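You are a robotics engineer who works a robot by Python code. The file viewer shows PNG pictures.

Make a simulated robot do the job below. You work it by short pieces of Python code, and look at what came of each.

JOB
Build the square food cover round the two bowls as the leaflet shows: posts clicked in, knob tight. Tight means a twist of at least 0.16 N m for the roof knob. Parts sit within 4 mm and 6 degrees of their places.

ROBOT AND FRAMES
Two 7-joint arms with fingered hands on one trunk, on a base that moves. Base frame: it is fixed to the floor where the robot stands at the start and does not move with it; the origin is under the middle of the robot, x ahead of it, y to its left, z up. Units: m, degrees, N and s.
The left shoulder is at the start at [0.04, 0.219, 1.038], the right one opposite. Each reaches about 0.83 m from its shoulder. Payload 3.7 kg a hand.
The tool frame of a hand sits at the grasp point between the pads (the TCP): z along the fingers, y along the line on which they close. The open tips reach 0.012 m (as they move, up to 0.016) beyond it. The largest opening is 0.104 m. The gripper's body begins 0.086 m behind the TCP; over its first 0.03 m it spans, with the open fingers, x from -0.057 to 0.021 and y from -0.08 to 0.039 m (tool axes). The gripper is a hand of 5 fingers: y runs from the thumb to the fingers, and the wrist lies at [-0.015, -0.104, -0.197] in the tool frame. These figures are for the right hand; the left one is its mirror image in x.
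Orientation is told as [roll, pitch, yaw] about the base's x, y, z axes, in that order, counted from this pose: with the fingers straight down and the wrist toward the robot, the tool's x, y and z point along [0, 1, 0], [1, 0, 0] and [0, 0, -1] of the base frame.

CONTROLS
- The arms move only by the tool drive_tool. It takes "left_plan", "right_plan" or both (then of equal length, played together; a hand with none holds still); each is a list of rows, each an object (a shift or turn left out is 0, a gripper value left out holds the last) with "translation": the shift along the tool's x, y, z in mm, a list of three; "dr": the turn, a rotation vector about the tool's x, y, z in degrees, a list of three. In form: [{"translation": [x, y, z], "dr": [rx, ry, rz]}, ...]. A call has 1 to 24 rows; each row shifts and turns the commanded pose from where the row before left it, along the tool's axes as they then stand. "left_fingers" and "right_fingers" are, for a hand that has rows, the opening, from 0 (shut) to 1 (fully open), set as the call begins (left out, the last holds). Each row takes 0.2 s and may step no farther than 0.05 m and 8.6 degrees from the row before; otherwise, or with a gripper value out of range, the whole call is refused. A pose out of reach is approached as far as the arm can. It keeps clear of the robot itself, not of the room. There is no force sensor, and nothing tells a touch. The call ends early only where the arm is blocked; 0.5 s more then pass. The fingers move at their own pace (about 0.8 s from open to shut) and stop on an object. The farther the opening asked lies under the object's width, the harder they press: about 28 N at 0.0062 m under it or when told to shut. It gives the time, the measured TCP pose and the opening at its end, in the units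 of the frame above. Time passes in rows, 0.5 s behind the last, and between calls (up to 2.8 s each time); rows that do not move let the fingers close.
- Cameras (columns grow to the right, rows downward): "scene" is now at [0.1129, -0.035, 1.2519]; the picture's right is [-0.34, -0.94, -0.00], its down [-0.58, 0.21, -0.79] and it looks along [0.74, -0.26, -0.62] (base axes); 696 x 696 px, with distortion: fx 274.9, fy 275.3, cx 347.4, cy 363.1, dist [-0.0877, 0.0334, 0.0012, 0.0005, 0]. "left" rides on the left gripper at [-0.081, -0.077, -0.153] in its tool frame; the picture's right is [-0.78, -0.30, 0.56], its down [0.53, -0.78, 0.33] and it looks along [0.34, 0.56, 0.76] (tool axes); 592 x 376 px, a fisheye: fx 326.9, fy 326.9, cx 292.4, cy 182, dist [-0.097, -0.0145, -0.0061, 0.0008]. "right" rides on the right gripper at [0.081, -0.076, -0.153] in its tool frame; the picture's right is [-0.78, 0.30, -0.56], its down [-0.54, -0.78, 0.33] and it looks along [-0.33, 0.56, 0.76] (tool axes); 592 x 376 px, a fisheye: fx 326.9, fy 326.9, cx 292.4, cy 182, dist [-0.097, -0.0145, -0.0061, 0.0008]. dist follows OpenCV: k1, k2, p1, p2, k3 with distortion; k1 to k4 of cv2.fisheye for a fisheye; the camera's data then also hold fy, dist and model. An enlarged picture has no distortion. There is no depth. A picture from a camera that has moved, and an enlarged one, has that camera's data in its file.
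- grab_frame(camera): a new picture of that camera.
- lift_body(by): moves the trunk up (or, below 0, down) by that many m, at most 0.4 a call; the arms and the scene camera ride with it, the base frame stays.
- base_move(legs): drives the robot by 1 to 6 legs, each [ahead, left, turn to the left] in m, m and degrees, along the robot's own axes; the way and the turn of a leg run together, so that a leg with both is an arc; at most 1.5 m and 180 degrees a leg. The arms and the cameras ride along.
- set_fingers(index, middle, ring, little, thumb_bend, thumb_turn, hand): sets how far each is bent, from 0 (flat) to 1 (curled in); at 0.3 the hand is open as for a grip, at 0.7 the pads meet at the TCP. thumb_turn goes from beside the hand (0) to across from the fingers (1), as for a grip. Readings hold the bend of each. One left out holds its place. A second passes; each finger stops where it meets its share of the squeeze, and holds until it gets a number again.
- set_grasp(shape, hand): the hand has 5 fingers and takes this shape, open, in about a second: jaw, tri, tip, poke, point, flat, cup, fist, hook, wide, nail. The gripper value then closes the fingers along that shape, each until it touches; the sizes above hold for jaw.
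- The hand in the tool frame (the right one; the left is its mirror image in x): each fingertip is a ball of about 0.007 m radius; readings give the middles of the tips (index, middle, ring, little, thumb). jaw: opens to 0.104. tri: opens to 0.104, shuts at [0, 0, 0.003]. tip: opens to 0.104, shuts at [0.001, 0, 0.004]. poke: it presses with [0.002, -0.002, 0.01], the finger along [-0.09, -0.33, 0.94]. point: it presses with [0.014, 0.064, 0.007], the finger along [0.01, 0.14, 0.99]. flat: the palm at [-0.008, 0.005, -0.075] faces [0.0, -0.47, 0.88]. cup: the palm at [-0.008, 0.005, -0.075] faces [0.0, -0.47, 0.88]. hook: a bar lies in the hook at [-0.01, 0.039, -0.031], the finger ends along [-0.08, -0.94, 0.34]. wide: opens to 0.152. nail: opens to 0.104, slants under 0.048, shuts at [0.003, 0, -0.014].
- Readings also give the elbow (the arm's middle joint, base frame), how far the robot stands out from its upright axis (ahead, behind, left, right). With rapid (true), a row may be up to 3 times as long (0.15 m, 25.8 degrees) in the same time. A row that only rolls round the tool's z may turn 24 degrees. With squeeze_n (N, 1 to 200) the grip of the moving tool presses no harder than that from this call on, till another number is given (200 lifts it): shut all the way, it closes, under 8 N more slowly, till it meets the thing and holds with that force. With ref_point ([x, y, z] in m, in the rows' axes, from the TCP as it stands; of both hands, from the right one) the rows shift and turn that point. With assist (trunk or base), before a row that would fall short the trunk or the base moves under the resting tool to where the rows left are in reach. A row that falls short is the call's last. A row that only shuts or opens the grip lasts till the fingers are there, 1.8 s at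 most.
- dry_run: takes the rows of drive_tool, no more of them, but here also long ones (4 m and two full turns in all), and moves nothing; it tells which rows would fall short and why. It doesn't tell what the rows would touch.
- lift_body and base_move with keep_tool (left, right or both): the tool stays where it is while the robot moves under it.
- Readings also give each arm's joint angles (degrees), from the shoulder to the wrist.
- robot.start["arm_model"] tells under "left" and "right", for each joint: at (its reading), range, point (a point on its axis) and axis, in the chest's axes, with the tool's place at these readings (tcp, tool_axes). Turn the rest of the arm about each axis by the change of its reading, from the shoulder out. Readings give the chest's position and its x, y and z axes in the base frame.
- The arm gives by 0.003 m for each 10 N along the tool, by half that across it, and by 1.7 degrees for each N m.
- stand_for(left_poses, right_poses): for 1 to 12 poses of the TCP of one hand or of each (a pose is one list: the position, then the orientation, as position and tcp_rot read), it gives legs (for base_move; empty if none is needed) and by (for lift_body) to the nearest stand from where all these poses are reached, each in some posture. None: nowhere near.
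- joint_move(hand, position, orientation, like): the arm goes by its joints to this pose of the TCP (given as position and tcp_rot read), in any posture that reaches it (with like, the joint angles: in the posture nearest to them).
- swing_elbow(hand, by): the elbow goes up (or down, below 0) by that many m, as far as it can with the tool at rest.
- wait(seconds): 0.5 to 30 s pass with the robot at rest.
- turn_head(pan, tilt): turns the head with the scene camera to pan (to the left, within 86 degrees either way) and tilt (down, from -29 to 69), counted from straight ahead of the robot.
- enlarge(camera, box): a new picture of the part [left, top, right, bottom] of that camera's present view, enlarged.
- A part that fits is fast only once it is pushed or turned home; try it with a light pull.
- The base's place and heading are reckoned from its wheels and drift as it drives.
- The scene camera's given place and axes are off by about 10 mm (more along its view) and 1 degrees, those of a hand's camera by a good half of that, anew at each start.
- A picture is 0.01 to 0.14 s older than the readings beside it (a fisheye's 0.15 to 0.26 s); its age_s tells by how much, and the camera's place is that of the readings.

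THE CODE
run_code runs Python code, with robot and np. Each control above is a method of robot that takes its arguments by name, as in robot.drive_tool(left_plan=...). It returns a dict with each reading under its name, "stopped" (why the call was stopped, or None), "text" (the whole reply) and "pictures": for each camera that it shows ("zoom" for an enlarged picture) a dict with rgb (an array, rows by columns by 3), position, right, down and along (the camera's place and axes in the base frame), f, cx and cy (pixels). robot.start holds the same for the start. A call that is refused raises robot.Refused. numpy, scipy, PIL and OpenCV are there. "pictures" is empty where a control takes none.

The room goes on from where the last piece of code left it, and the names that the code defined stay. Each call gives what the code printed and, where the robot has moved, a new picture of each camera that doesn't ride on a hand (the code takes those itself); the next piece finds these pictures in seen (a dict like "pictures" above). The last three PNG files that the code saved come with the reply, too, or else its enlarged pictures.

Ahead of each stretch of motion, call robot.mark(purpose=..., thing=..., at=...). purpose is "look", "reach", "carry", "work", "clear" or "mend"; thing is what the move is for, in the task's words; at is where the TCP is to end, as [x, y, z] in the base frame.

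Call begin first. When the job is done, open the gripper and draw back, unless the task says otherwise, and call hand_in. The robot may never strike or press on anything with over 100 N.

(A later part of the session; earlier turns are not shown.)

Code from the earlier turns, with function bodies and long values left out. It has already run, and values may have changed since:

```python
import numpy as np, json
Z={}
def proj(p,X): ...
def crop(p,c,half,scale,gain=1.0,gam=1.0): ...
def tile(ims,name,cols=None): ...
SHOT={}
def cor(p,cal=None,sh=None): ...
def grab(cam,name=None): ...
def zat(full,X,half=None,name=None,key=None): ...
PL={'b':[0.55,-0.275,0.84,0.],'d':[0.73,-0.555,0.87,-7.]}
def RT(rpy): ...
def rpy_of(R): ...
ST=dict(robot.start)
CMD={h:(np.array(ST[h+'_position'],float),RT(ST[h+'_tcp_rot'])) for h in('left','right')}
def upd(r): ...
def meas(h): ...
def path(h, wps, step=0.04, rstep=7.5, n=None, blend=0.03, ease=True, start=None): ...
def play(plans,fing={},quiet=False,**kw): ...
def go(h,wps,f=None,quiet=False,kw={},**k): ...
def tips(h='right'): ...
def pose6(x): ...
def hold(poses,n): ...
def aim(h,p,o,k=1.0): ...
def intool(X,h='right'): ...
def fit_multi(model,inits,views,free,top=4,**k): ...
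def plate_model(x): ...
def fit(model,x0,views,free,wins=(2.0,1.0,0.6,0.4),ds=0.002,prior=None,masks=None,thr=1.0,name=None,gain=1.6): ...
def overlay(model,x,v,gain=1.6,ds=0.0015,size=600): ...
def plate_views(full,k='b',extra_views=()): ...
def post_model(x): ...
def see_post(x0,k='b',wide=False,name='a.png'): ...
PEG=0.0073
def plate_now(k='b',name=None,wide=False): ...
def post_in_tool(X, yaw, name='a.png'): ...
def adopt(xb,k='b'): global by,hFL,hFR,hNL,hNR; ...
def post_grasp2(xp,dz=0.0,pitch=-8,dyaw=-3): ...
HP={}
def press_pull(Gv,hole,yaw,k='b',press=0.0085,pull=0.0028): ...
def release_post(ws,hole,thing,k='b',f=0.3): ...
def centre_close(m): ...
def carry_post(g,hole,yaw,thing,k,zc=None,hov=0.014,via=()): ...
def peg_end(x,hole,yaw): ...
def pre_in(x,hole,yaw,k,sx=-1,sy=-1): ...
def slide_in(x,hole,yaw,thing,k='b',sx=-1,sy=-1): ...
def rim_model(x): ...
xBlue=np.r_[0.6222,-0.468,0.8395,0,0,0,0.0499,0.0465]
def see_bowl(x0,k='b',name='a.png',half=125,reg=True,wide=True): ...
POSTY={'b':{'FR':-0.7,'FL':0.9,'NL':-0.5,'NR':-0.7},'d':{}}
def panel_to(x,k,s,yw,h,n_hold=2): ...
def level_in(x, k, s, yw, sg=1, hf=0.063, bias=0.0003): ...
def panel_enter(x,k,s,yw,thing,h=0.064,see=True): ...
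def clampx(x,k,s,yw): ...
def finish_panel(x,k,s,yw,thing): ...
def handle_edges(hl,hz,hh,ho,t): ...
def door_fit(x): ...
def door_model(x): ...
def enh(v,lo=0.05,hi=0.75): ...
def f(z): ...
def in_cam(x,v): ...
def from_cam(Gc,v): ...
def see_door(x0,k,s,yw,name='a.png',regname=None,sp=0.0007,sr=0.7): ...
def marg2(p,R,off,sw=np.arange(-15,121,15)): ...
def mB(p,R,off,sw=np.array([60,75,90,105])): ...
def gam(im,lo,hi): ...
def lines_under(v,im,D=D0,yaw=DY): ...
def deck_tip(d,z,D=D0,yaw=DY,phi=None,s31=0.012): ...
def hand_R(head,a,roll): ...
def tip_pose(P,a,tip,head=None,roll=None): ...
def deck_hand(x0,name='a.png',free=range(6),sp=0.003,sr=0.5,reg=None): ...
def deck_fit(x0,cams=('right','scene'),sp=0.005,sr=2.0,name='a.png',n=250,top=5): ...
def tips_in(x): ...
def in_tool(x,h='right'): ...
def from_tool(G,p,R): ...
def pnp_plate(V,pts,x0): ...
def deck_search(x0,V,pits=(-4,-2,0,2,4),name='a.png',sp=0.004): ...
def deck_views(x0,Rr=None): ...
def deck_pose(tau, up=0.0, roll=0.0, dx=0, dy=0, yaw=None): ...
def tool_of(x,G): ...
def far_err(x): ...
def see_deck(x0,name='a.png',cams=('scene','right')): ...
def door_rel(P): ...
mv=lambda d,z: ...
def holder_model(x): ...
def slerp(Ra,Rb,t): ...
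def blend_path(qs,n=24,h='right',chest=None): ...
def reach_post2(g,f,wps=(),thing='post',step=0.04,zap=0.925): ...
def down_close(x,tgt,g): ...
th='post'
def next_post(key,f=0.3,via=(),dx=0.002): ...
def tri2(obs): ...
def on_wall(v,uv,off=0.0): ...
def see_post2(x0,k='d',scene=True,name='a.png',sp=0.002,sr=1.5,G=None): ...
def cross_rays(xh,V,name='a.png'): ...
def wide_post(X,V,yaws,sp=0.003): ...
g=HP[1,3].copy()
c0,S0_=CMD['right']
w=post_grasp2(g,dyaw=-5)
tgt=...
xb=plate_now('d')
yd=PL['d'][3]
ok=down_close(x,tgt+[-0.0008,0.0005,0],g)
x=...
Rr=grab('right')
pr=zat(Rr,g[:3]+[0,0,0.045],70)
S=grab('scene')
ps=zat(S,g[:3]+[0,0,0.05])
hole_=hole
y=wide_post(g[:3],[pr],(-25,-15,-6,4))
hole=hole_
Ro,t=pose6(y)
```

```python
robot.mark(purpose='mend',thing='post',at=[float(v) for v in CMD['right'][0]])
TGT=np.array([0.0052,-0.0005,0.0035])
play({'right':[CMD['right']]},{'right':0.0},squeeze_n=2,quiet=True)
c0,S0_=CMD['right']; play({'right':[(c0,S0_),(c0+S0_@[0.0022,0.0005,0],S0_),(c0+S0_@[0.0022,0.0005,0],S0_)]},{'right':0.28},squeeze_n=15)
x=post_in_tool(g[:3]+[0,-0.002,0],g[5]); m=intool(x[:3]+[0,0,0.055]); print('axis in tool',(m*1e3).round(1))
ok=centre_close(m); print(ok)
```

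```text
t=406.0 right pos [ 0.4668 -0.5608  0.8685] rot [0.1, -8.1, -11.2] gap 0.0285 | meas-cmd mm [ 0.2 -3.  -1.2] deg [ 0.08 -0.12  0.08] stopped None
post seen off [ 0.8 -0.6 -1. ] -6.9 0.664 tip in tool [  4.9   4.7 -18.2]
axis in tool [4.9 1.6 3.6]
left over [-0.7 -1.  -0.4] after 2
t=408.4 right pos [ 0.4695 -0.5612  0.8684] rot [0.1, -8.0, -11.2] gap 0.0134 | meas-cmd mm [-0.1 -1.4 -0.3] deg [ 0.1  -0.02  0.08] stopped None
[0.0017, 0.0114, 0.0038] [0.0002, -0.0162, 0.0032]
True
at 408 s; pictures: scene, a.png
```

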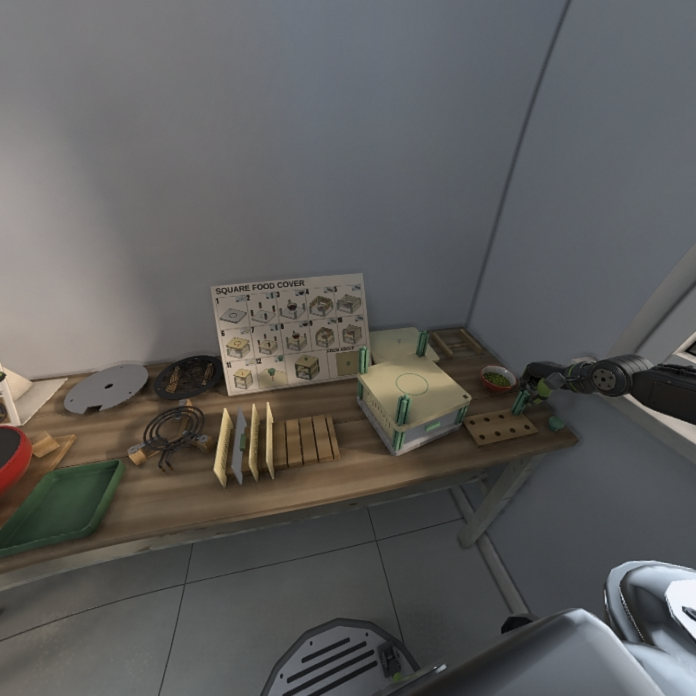

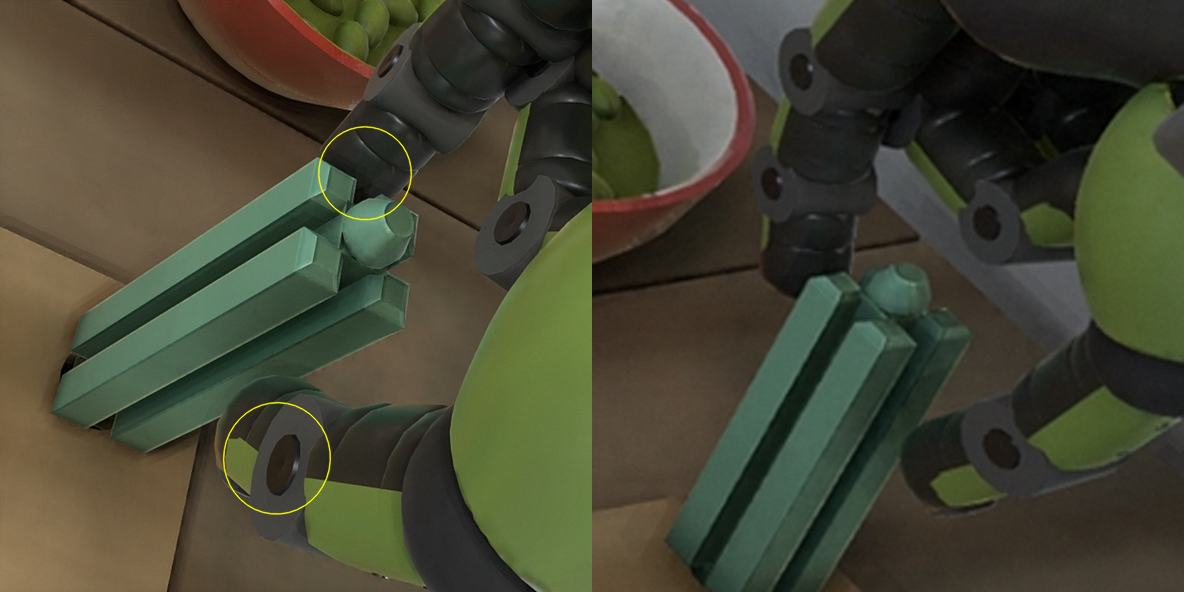

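```python
hole=hNR; x,vv=carry_post(g,hole,yd,th,'d',zc=0.992); print(ST['right_joint angles'],ST['right_fingertips'][0],ST['right_fingertips'][4])
```

```text
t=411.6 right pos [ 0.4903 -0.3916  0.9766] rot [0.1, -8.1, 1.0] gap 0.0125 | meas-cmd mm [ 1.8 -2.8  0.5] deg [ 0.   -0.1  -0.05] stopped None
reg scene seen-ref mm [-0.2  0.1  0.2] deg [ 0.01  0.1  -0.  ] 0.129 [811]
reg right seen-ref mm [ 1.   1.  -0.4] deg [0.08 0.02 0.08] 0.101 [78, 357, 174, 107, 636, 298, 254]
right [ 0.4924 -0.3801  0.9215  3.7423 -1.9213  2.3795] 0.774 | scene says along ray mm 1.1 miss [0.1, 0.1] 0.739
post - socket mm [ 0.45  3.62 16.17] [ 3.74 -1.92  2.38]
[68.8, 96.4, -65.2, 117.0, 75.3, -50.5, 26.6] [0.0036, 0.0114, 0.0035] [0.0028, -0.0148, 0.0026]
at 412 s; pictures: scene, a.png
```

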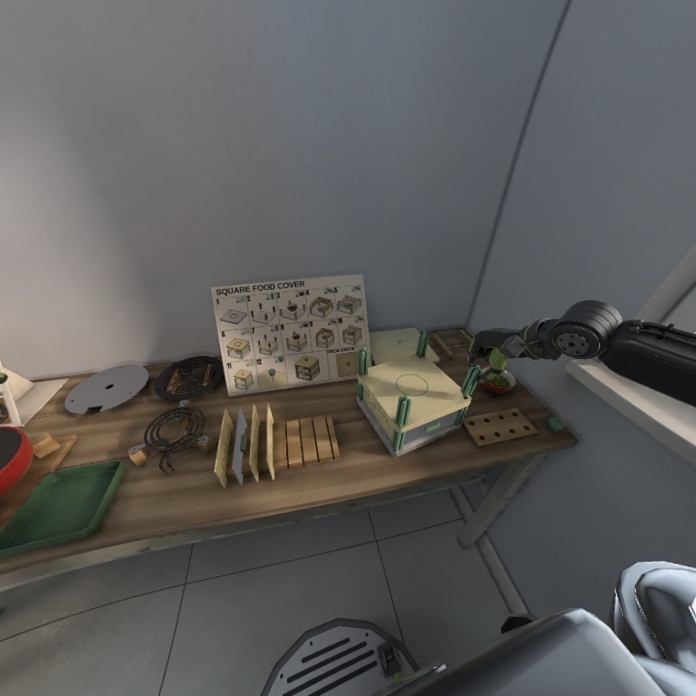

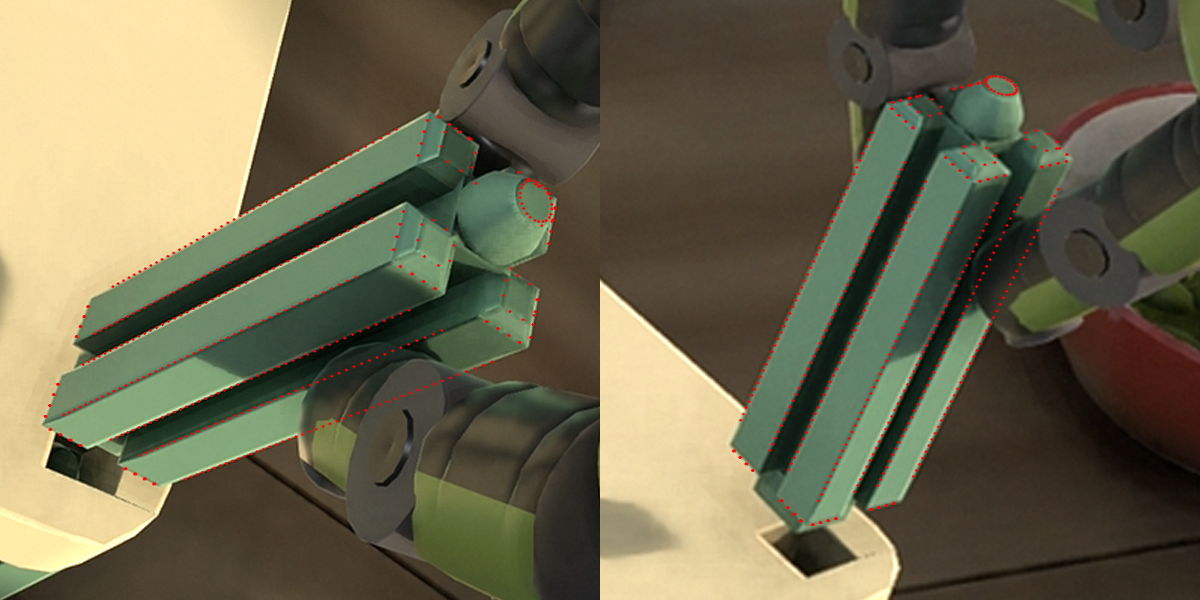

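```python
x,vv=pre_in(x,hole,yd,'d'); print(ST['right_fingertips'][0],ST['right_fingertips'][4])
```

```text
t=412.7 right pos [ 0.4892 -0.3908  0.9698] rot [-1.0, -8.5, 4.6] gap 0.0125 | meas-cmd mm [ 0.5 -0.2 -0.6] deg [ 0.35 -0.06 -0.16] stopped None
reg scene seen-ref mm [-0.2  0.2  0.2] deg [0.01 0.11 0.01] 0.125 [814]
reg right seen-ref mm [-0.3 -0.1  0. ] deg [0.06 0.07 0.1 ] 0.099 [94, 363, 163, 107, 578, 311, 262]
right [ 0.4935 -0.382   0.9146  2.694  -2.4239  4.2005] 0.752 | scene says along ray mm 1.0 miss [0.0, 0.0] 0.742
peg end mm [2.05 1.94 2.03] lean deg [-2.5  -2.62] yaw off -1.79
[0.0036, 0.0114, 0.0035] [0.0028, -0.0148, 0.0026]
at 413 s; pictures: scene, a.png
```

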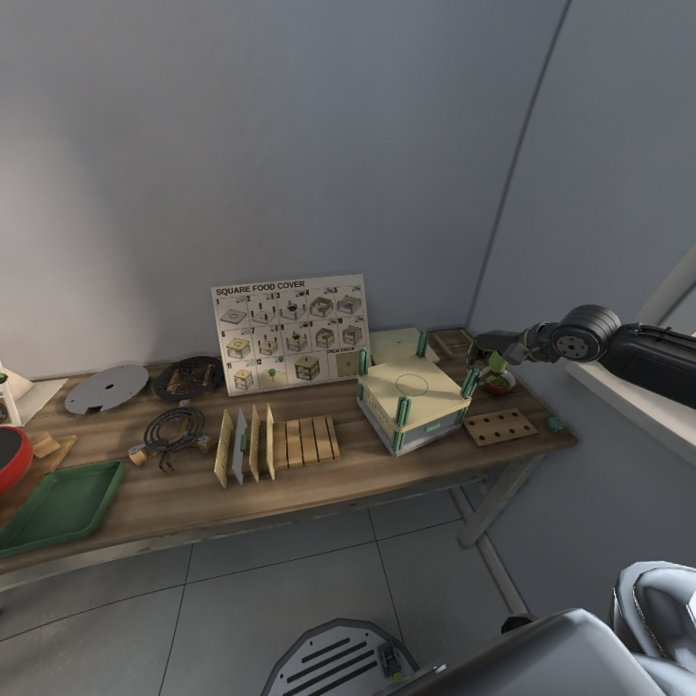

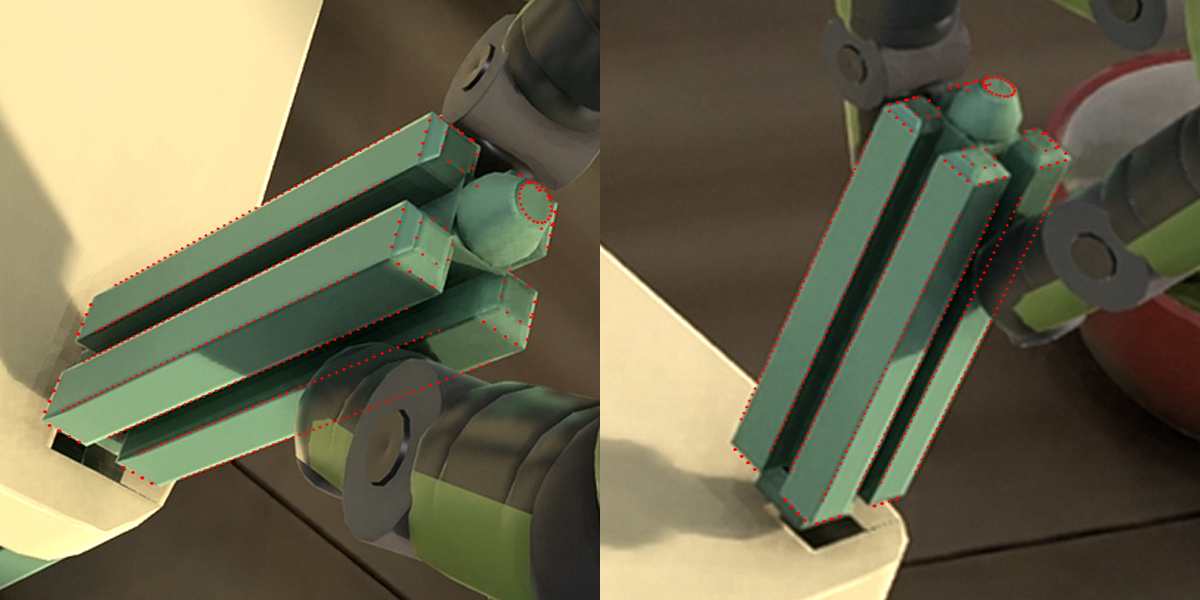

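```python
Gv,give=slide_in(x,hole,yd,th,'d'); print(ST['right_fingertips'][0],ST['right_fingertips'][4])
x0=np.r_[hole+[0,0,PEG-0.0045],0,0,yd]; x,vv=see_post(x0,'d',wide=True); e=peg_end(x,hole,yd)
```

```text
t=414.6 right pos [ 0.4904 -0.3917  0.9631] rot [-3.9, -6.1, 6.8] gap 0.0125 | meas-cmd mm [ 1.  -2.  -1.3] deg [ 0.15 -0.13 -0.06] stopped None
give [ 0.5 -1.8 -0.7]
[0.0036, 0.0114, 0.0035] [0.0028, -0.0148, 0.0026]
reg scene seen-ref mm [-0.4  0.   0.2] deg [-0.01  0.12  0.01] 0.13 [809]
reg right seen-ref mm [ 1.5  1.3 -0.3] deg [-0.15  0.07  0.11] 0.091 [77, 350, 160, 100, 512, 279, 234]
right [ 0.4919 -0.3839  0.9084  0.0303 -0.9878  5.6934] 0.749 | scene says along ray mm 0.8 miss [0.0, 0.0] 0.685
peg end mm [ 0.01 -0.11 -4.12] lean deg [-0.99 -0.03] yaw off -0.29
at 415 s; pictures: scene, a.png
```

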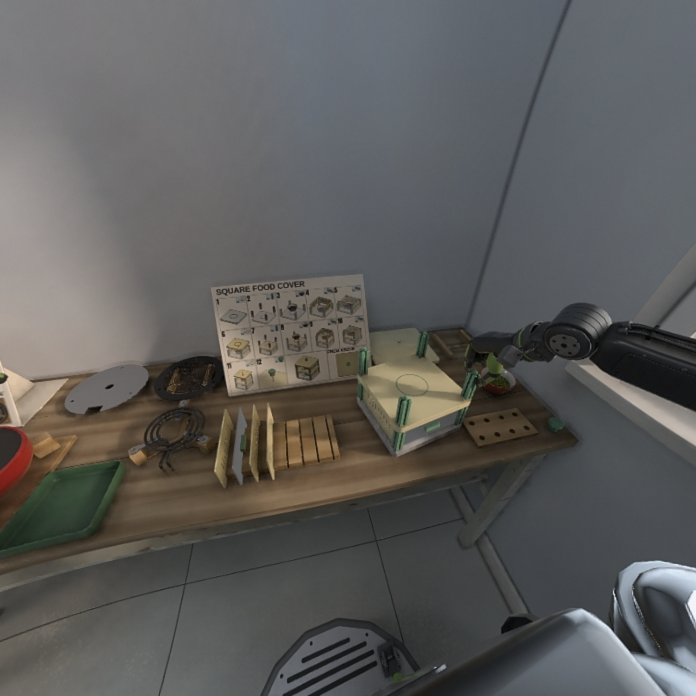

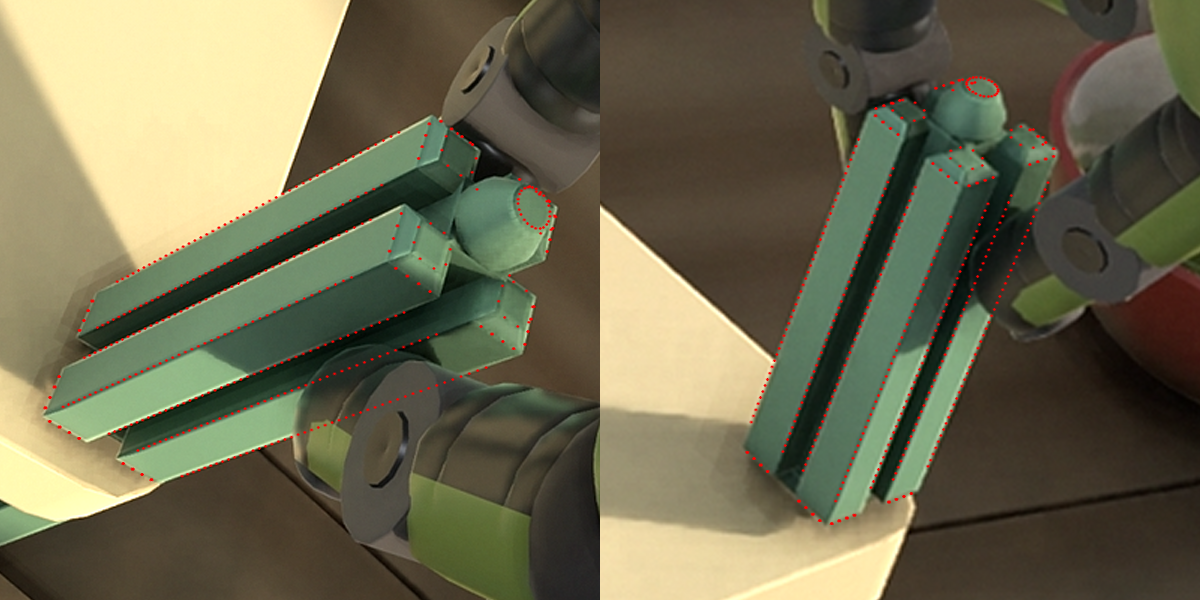

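```python
ws=press_pull(Gv,hole,yd,'d',pull=0.0034)
```

```text
t=415.7 right pos [ 0.4903 -0.3905  0.9587] rot [-4.0, -6.5, 6.7] gap 0.0129 | meas-cmd mm [ 1.6 -1.2  5.6] deg [ 0.09 -0.54 -0.17] stopped None
give [0.6 0.8 6.9]
plate moved [-0.4  0.1  0.1] [ 0.02  0.11 -0.08] 0.136
scene off mm [-0.02 -0.01 -0.28] [ 0.08 -0.02  6.11] 0.757
t=416.6 right pos [ 0.4892 -0.39    0.9625] rot [-4.0, -6.1, 6.8] gap 0.013 | meas-cmd mm [-0.3 -0.4 -2.5] deg [ 0.05 -0.14 -0.07] stopped None
plate [-1.6 -0.3  1.7] [-0.78  0.35 -0.29] 0.165 socket moved [-2.1  0.1  3.4]
post-socket [ 0.02  0.02 -0.37] [-0.79  0.11  5.89] 0.746
at 417 s; pictures: scene, b.png, a.png
```

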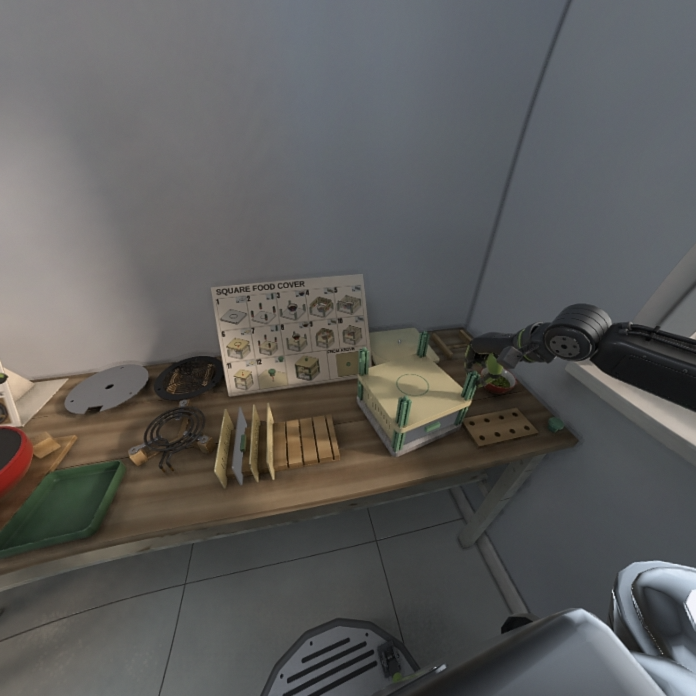

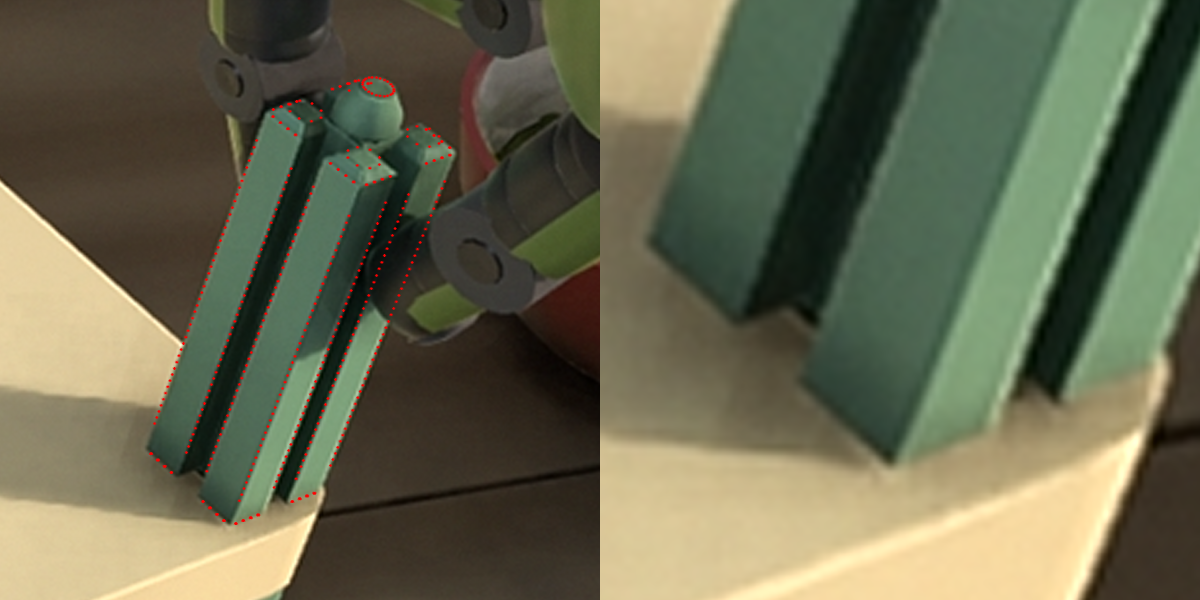

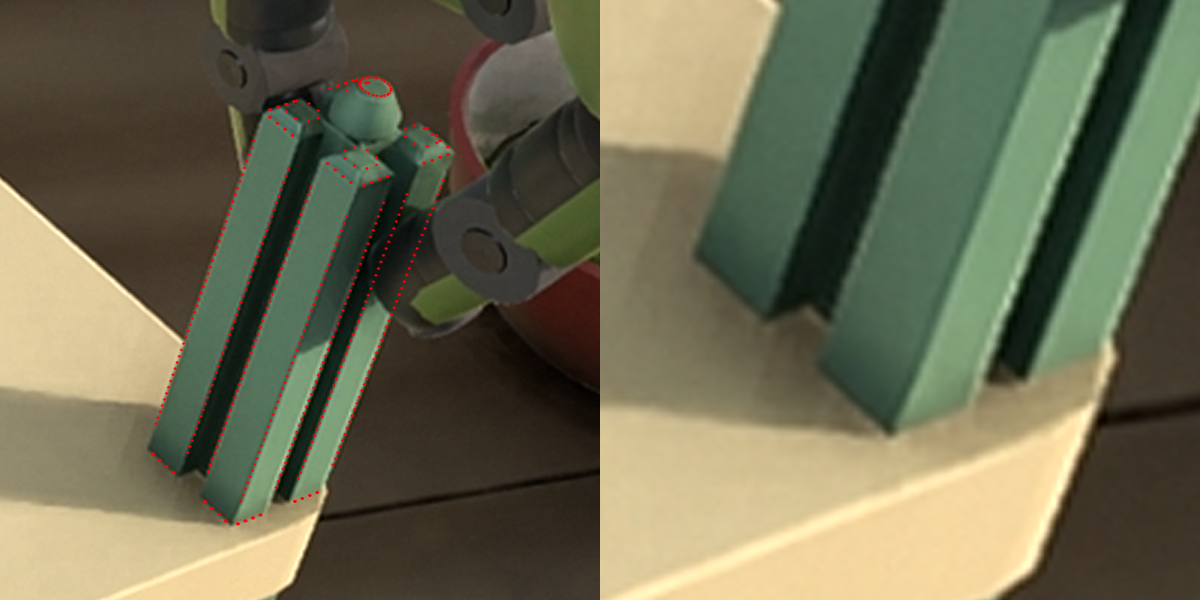

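```python
ws=(ws[0]+[0.0003,0,-0.0005],ws[1]); xb=release_post(ws,hole,th,'d',f=0.34); POSTY['d']['NR']=0.1
S=grab('scene'); x6,info=fit(plate_model,xb,plate_views(S,'d'),range(6),wins=(2,1,0.6,0.4)); print(x6[:6],info['med'])
print(xBlue)
```

```text
t=419.5 right pos [ 0.4898 -0.3928  0.9595] rot [-4.0, -6.2, 6.8] gap 0.0351 | meas-cmd mm [ 0.  -3.2 -1.3] deg [ 0.06 -0.24 -0.07] stopped None
[0.0001, 0.026, 0.003] [0.0001, -0.026, 0.0025]
plate moved [-0.9 -1.2] 0.01 0.136 0.692
[ 0.5686 -0.2895  0.9048  0.0681  0.2376  5.962 ] 0.165
[ 0.6222 -0.468   0.8395  0.      0.      0.      0.0499  0.0465]
at 420 s; pictures: scene, a.png
```

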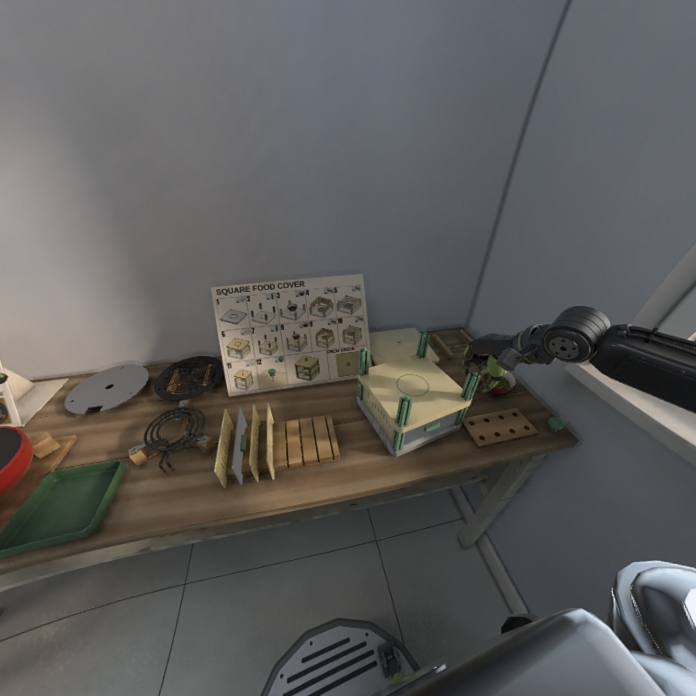

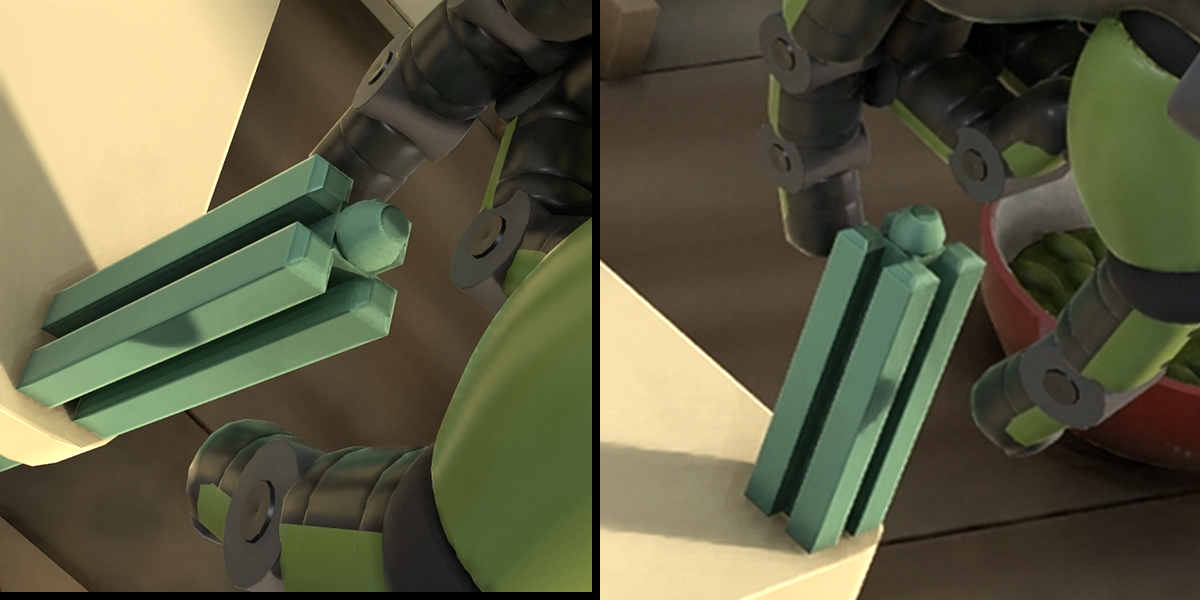

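```python
adopt(xb,'d'); yd=PL['d'][3]
for n in ['RB1','BV','BH','GP','G','Gb','GB','wb','xRed','xB','RV','HOV']:
    v=globals().get(n); s=str(v) if not isinstance(v,(dict,list)) else type(v).__name__+str(len(v)); print(n,s[:400])
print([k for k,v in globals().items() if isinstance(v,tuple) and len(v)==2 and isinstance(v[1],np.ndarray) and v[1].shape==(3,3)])
for k,v in list(globals().items()):
    if isinstance(v,tuple) and len(v)==2 and isinstance(v[1],np.ndarray) and v[1].shape==(3,3) and isinstance(v[0],np.ndarray): print(k,v[0].round(4),rpy_of(v[1]).round(1))
x0=np.r_[0.5808,-0.5874,0.8394,0,0,0,xBlue[6:]]
for v in (Z['red_hi'],Z['red_h']):
    x,info=fit_multi(rim_model,[x0+np.r_[dx,dy,np.zeros(6)] for dx in np.arange(-.006,.0061,.002) for dy in np.arange(-.006,.0061,.002)],[v],[0,1],wins=(2,1,0.6,0.4),top=3); print(v['cam'],x[:3],info)
```

```text
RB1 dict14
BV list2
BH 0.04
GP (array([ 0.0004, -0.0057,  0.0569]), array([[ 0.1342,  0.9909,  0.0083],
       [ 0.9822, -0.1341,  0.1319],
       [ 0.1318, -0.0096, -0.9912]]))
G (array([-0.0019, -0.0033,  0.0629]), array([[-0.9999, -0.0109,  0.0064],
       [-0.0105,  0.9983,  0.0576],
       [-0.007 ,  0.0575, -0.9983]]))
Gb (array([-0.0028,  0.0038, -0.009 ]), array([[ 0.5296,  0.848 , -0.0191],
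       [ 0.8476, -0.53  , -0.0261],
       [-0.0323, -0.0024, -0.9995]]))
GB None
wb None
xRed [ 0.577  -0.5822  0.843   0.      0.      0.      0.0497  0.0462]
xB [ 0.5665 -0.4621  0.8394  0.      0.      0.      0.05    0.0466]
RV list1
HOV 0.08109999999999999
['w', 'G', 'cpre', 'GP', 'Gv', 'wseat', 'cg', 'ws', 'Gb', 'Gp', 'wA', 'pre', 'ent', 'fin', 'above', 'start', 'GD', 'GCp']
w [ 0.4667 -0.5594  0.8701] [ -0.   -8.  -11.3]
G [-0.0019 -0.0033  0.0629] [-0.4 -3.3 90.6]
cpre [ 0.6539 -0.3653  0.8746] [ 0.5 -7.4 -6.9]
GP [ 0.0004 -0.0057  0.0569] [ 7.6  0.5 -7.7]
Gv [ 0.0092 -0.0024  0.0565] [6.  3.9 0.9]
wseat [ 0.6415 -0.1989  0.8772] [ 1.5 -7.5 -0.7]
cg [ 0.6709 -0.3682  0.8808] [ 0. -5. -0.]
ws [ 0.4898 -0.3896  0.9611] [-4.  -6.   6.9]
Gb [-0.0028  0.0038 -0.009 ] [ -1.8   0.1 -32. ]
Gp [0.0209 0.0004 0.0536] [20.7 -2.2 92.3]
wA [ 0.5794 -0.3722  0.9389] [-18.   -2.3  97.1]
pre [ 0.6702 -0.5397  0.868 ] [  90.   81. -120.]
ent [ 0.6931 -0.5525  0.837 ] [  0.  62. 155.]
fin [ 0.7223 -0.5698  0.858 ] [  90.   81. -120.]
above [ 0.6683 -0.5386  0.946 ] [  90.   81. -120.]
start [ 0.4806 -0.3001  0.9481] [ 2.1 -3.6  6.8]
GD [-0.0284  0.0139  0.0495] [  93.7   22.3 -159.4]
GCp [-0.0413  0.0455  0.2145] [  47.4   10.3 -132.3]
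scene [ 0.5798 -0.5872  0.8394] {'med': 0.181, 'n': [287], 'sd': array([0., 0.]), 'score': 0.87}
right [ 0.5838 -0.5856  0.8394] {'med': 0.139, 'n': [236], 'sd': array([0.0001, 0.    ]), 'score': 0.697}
at 420 s; pictures: none, as the robot has not moved
```

```python
XR=np.array([0.5812,-0.5868,0.8394]); Rb_=RT([0,0,-10]); pg=XR-Rb_@np.array([-0.0015,0,-0.009]); print(pg)
robot.mark(purpose='reach',thing='red bowl',at=[float(v) for v in pg])
c0,S0_=CMD['right']
go('right',[(c0+[0.002,-0.006,0.04],S0_),(np.r_[pg[:2]+[-0.02,0.05],0.995],Rb_),(np.r_[pg[:2]+[0,0.002],0.945],Rb_)],step=0.035,blend=0.03)
r=upd(robot.set_grasp(shape='wide',hand='right')); print(ST['right_fingertips'])
play({'right':hold(path('right',[(np.r_[pg[:2]+[0,0.002],0.872],Rb_)],step=0.02),2)},{'right':0.84},squeeze_n=10); print(ST['right_fingertips'],ST['right_joint angles'])
x0=np.r_[XR,0,0,0,xBlue[6:]]; xr_,out=see_bowl(x0,reg=False)
T_=tips(); print('tips radial mm',(np.linalg.norm((T_-xr_[:3])[:,:2],axis=1)*1e3).round(1),'height over rim',((T_[:,2]-xr_[2])*1e3).round(1),'centre in tool',(intool(out[1][:3])*1e3).round(1),(intool(xr_[:3])*1e3).round(1))
```

```text
[ 0.5815 -0.5853  0.8304]
t=421.8 right pos [ 0.5821 -0.586   0.943 ] rot [0.4, 0.1, -9.9] gap 0.0351 | meas-cmd mm [ 0.6 -2.7 -2. ] deg [0.41 0.03 0.1 ] stopped None
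[[0.004, 0.0819, -0.0151], [-0.0118, 0.0808, -0.0114], [-0.0289, 0.0727, -0.0113], [-0.0463, 0.0693, -0.0287], [-0.0024, -0.0814, -0.0132]]
t=425.3 right pos [ 0.5815 -0.5848  0.8692] rot [0.3, 0.0, -9.9] gap 0.1287 | meas-cmd mm [ 0.  -1.5 -2.8] deg [ 0.3  -0.05  0.1 ] stopped None
[[0.0064, 0.0699, -0.0056], [-0.0111, 0.0714, -0.0037], [-0.0279, 0.0722, -0.0065], [-0.0442, 0.0677, -0.0283], [-0.0001, -0.0713, -0.0048]] [60.8, 70.4, -58.4, 54.8, 86.4, -51.2, -10.3]
scene [ 0.5785 -0.5845  0.8418  0.058   0.0504] 0.104 0.776
right [ 0.5821 -0.5852  0.8397  0.1581  0.0205] 0.05 0.921
both [ 0.5821 -0.5852  0.8397  0.2109  0.0589] 0.126 0.756
tips radial mm [69.5 71.6 76.7 80.2 72. ] height over rim [35.1 33.1 35.8 57.6 34.3] centre in tool [-0.4  0.7 29.5] [-0.4  0.7 29.5]
at 425 s; pictures: scene, a.png
```

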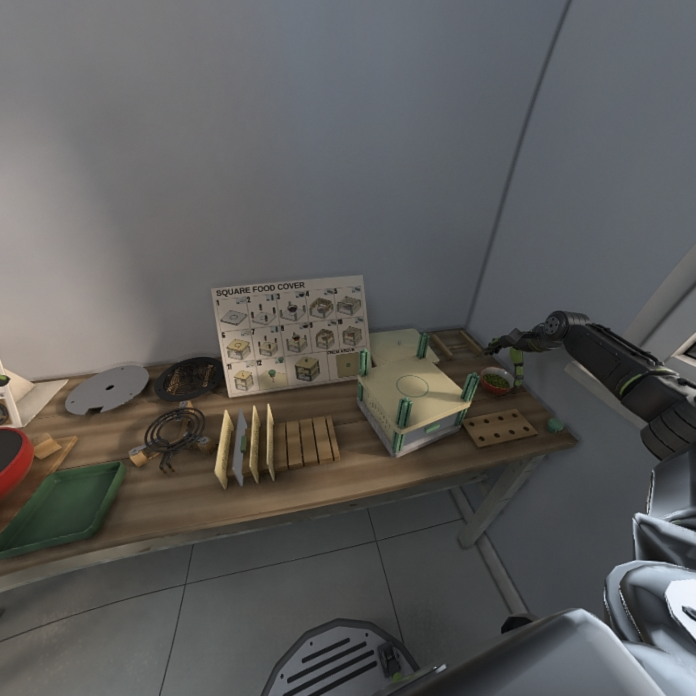

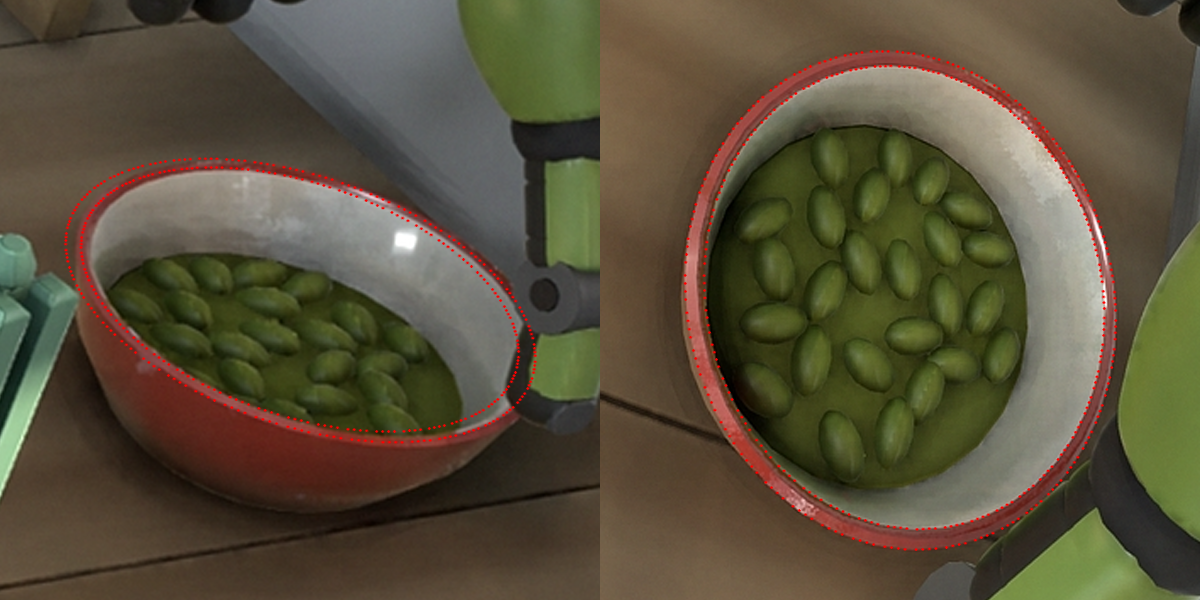

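```python
c0,S0_=CMD['right']; m=intool(xr_[:3]); d=S0_@(m-np.array([-0.0015,0,-0.009]))
play({'right':hold(path('right',[(c0+d,S0_)],step=0.008),1)}); print((intool(xr_[:3])*1e3).round(1))
play({'right':[CMD['right']]},{'right':0.54},squeeze_n=10); print(ST['right_fingertips'])
xr2,out=see_bowl(xr_,reg=False)
T_=tips(); print('tips radial mm',(np.linalg.norm((T_-xr2[:3])[:,:2],axis=1)*1e3).round(1),'height over rim',((T_[:,2]-xr2[2])*1e3).round(1),'centre in tool',(intool(out[1][:3])*1e3).round(1))
```

```text
t=426.8 right pos [ 0.5826 -0.584   0.8324] rot [0.3, 0.0, -10.0] gap 0.1287 | meas-cmd mm [ 0.3 -1.6 -1.1] deg [ 0.3  -0.05 -0.  ] stopped None
[-1.2 -0.3 -7.3]
t=428.3 right pos [ 0.582  -0.5829  0.8337] rot [0.3, 0.1, -10.0] gap 0.092 | meas-cmd mm [-0.3 -0.5  0.2] deg [ 0.31  0.05 -0.  ] stopped None
[[0.0055, 0.05, 0.0038], [-0.0108, 0.0491, 0.0044], [-0.0279, 0.0445, -0.0008], [-0.0432, 0.0448, -0.0128], [-0.0006, -0.0586, 0.002]]
scene [ 0.579  -0.5851  0.8414 -0.0892 -1.2548] 0.149 0.69
right [ 0.5823 -0.5851  0.8405  0.1429  0.0165] 0.077 0.539
both [ 0.5783 -0.5841  0.8423 -0.0077 -1.2156] 0.194 0.524
tips radial mm [54.  53.3 54.6 63.7 55.1] height over rim [-12.4 -13.1  -8.    3.9 -10.5] centre in tool [-2.   0.6 -6.8]
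at 428 s; pictures: scene, a.png
```

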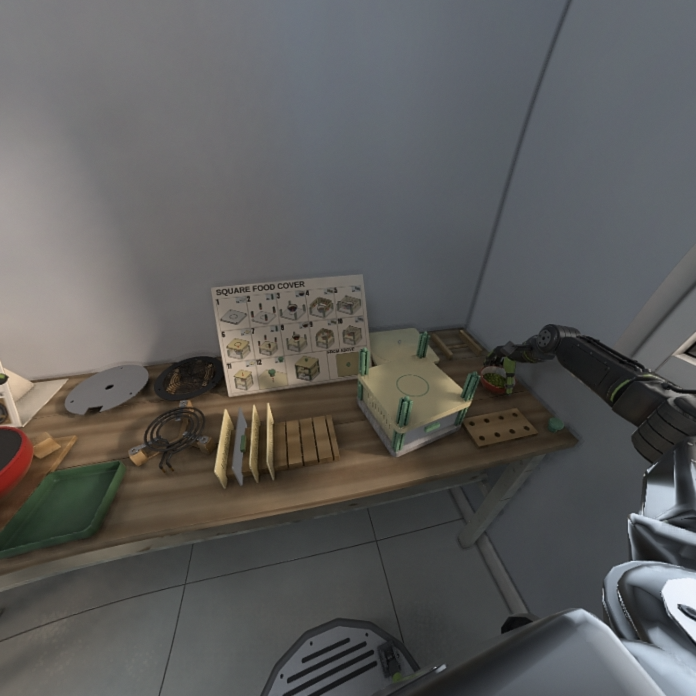

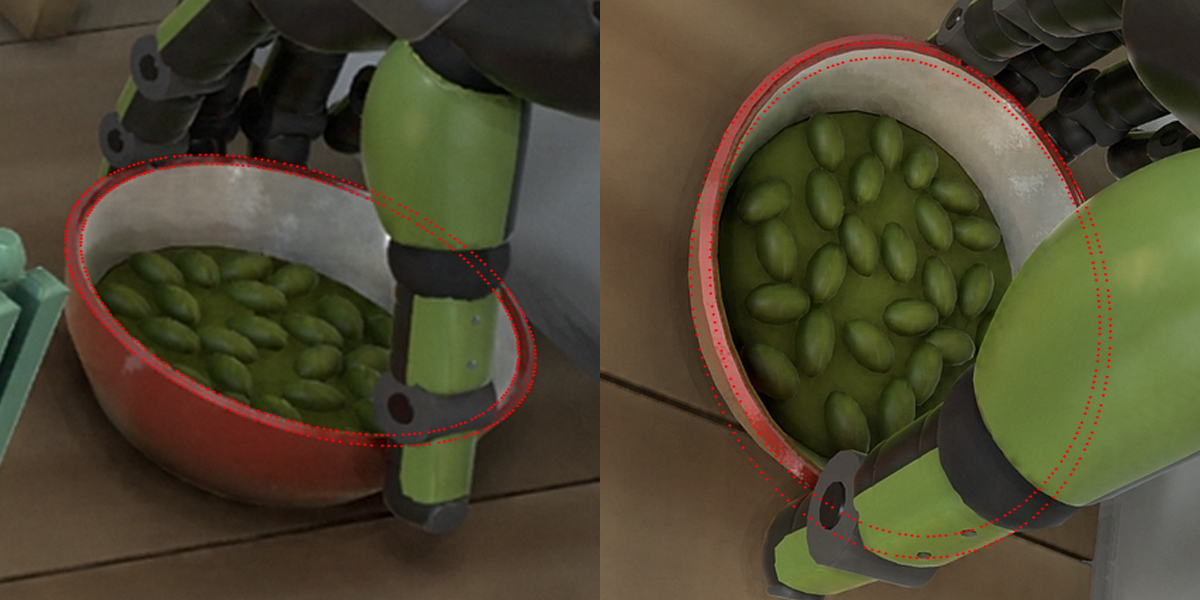

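```python
xb_=out[1].copy(); xb_[3:6]=0; Gb2=in_tool(xb_); print(Gb2[0])
Cd=np.array(PL['d'][:3]); Rp=RT([0,0,10]); 
def bowl_tool(h,G=Gb2,R=Rp): return Cd+[0,0,0.04+h]-R@G[0],R
robot.mark(purpose='carry',thing='red bowl',at=[float(v) for v in bowl_tool(0)[0]])
c0,S0_=CMD['right']; up=[(c0+[0,0,0.004],S0_),(c0+[0,0,0.012],S0_)]
w=bowl_tool(0.014); w=(w[0]+[0,0.002,0],w[1])
ps=up+path('right',[(np.r_[c0[:2]+[0,0.02],1.0],S0_),(np.array([0.578,-0.48,1.04]),RT([0,0,-3])),(np.r_[w[0][:2],1.04],Rp),w],start=up[-1],step=0.022,rstep=3,blend=0.06); print(len(ps))
play({'right':hold(ps,2)}); print(ST['right_fingertips'])
x0=np.r_[from_tool(Gb2,*meas('right'))[:3],0,0,0,xBlue[6:]]; print('pred',(x0[:3]-Cd)*1e3)
xr3,out=see_bowl(x0,k='d')
for o in out+[xr3]: print(((o[:3]-Cd)*1e3).round(1),o[3:5].round(1))
```

```text
[-0.002   0.0006 -0.0068]
27
t=434.7 right pos [ 0.5666 -0.2882  0.9528] rot [0.1, 0.3, 9.9] gap 0.0905 | meas-cmd mm [-1.3 -2.5  1. ] deg [ 0.05  0.31 -0.1 ] stopped None
[[0.0055, 0.05, 0.0038], [-0.0108, 0.0491, 0.0044], [-0.0275, 0.0431, -0.0002], [-0.043, 0.0435, -0.0131], [-0.0001, -0.059, 0.0018]]
pred [-1.2695 -0.4602 55.019 ]
reg scene seen-ref mm [-0.1 -0.1  0. ] deg [0.01 0.13 0.05] 0.15 [739]
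reg right seen-ref mm [-0.1  2.9 -1.4] deg [ 0.15 -0.04  0.12] 0.054 [90, 39, 167, 118, 120, 136, 72, 87]
scene [ 0.5673 -0.2904  0.9589  0.3238 -2.6031] 0.126 0.706
right [ 0.5657 -0.2905  0.9627  0.694  -0.5526] 0.152 0.56
both [ 0.5686 -0.2912  0.9577  0.416  -2.9136] 0.159 0.642
[-1.6 -0.8 54.3] [ 0.3 -2.6]
[-3.2 -0.8 58.1] [ 0.7 -0.6]
[-0.3 -1.6 53.1] [ 0.4 -2.9]
at 435 s; pictures: scene, a.png
```

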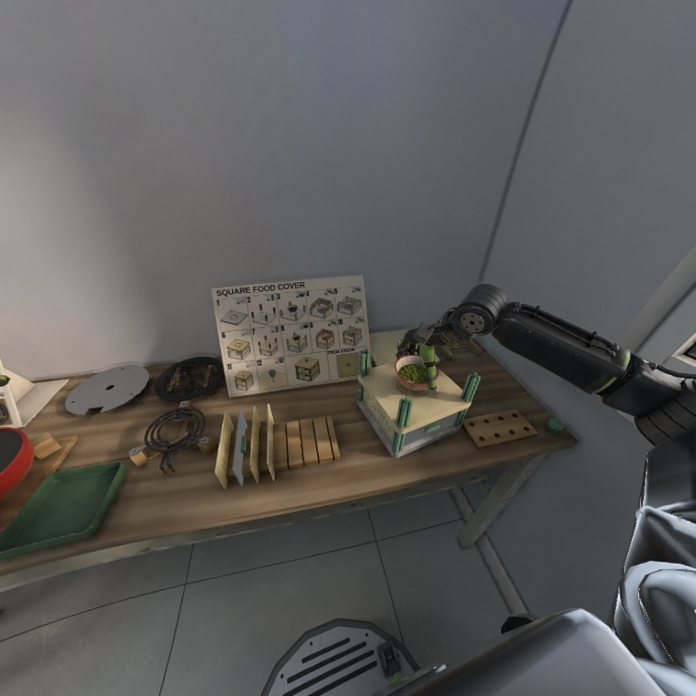

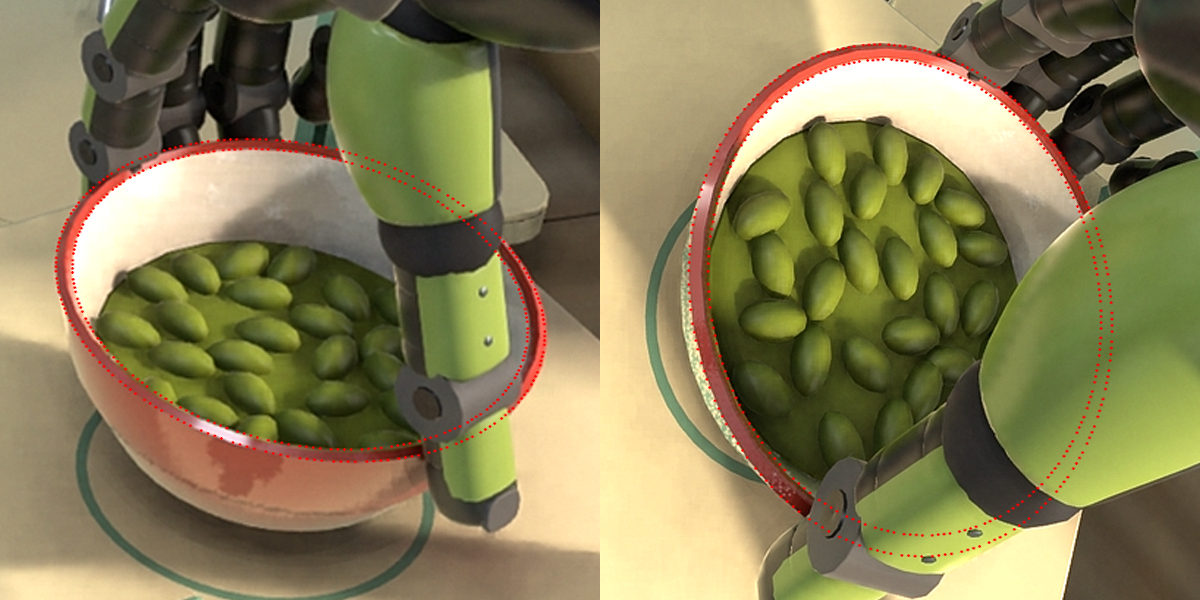

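```python
xe=np.r_[0.7*xr3[:3]+0.3*out[0][:3],0.4,-2.7,0]; Gb3=in_tool(xe)
w1=aim('right',*tool_of(np.r_[Cd+[0,0,0.046],0,0,0],Gb3)); w2=aim('right',*tool_of(np.r_[Cd+[0,0,0.0392],0,0,0],Gb3))
play({'right':hold(path('right',[w1,w2],step=0.004,rstep=1.5,blend=0),2)})
x0=np.r_[Cd+[0,0,0.04],0,0,0,xBlue[6:]]; xr4,out=see_bowl(x0,k='d')
for o in out+[xr4]: print(((o[:3]-Cd)*1e3).round(1),o[3:5].round(1))
```

```text
t=436.6 right pos [ 0.5697 -0.2846  0.9384] rot [0.2, 2.7, 9.8] gap 0.0915 | meas-cmd mm [ 1.4 -0.2  0.8] deg [ 0.13 -0.01 -0.19] stopped None
reg scene seen-ref mm [ 0.   0.1 -0.1] deg [0.   0.19 0.08] 0.159 [712]
reg right seen-ref mm [-0.3  1.8 -0.1] deg [ 0.06 -0.1   0.05] 0.051 [88, 32, 160, 96, 89, 117, 68, 67]
scene [ 0.5681 -0.2885  0.9455 -0.1018 -0.1166] 0.107 0.712
right [ 0.5714 -0.2896  0.9418 -0.0066 -0.7943] 0.097 0.58
both [ 0.5704 -0.2896  0.9433  0.2197 -0.4077] 0.169 0.628
[-0.8  1.2 40.9] [-0.1 -0.1]
[ 2.5 -0.  37.2] [-0.  -0.8]
[ 1.5  0.1 38.7] [ 0.2 -0.4]
at 437 s; pictures: scene, a.png
```

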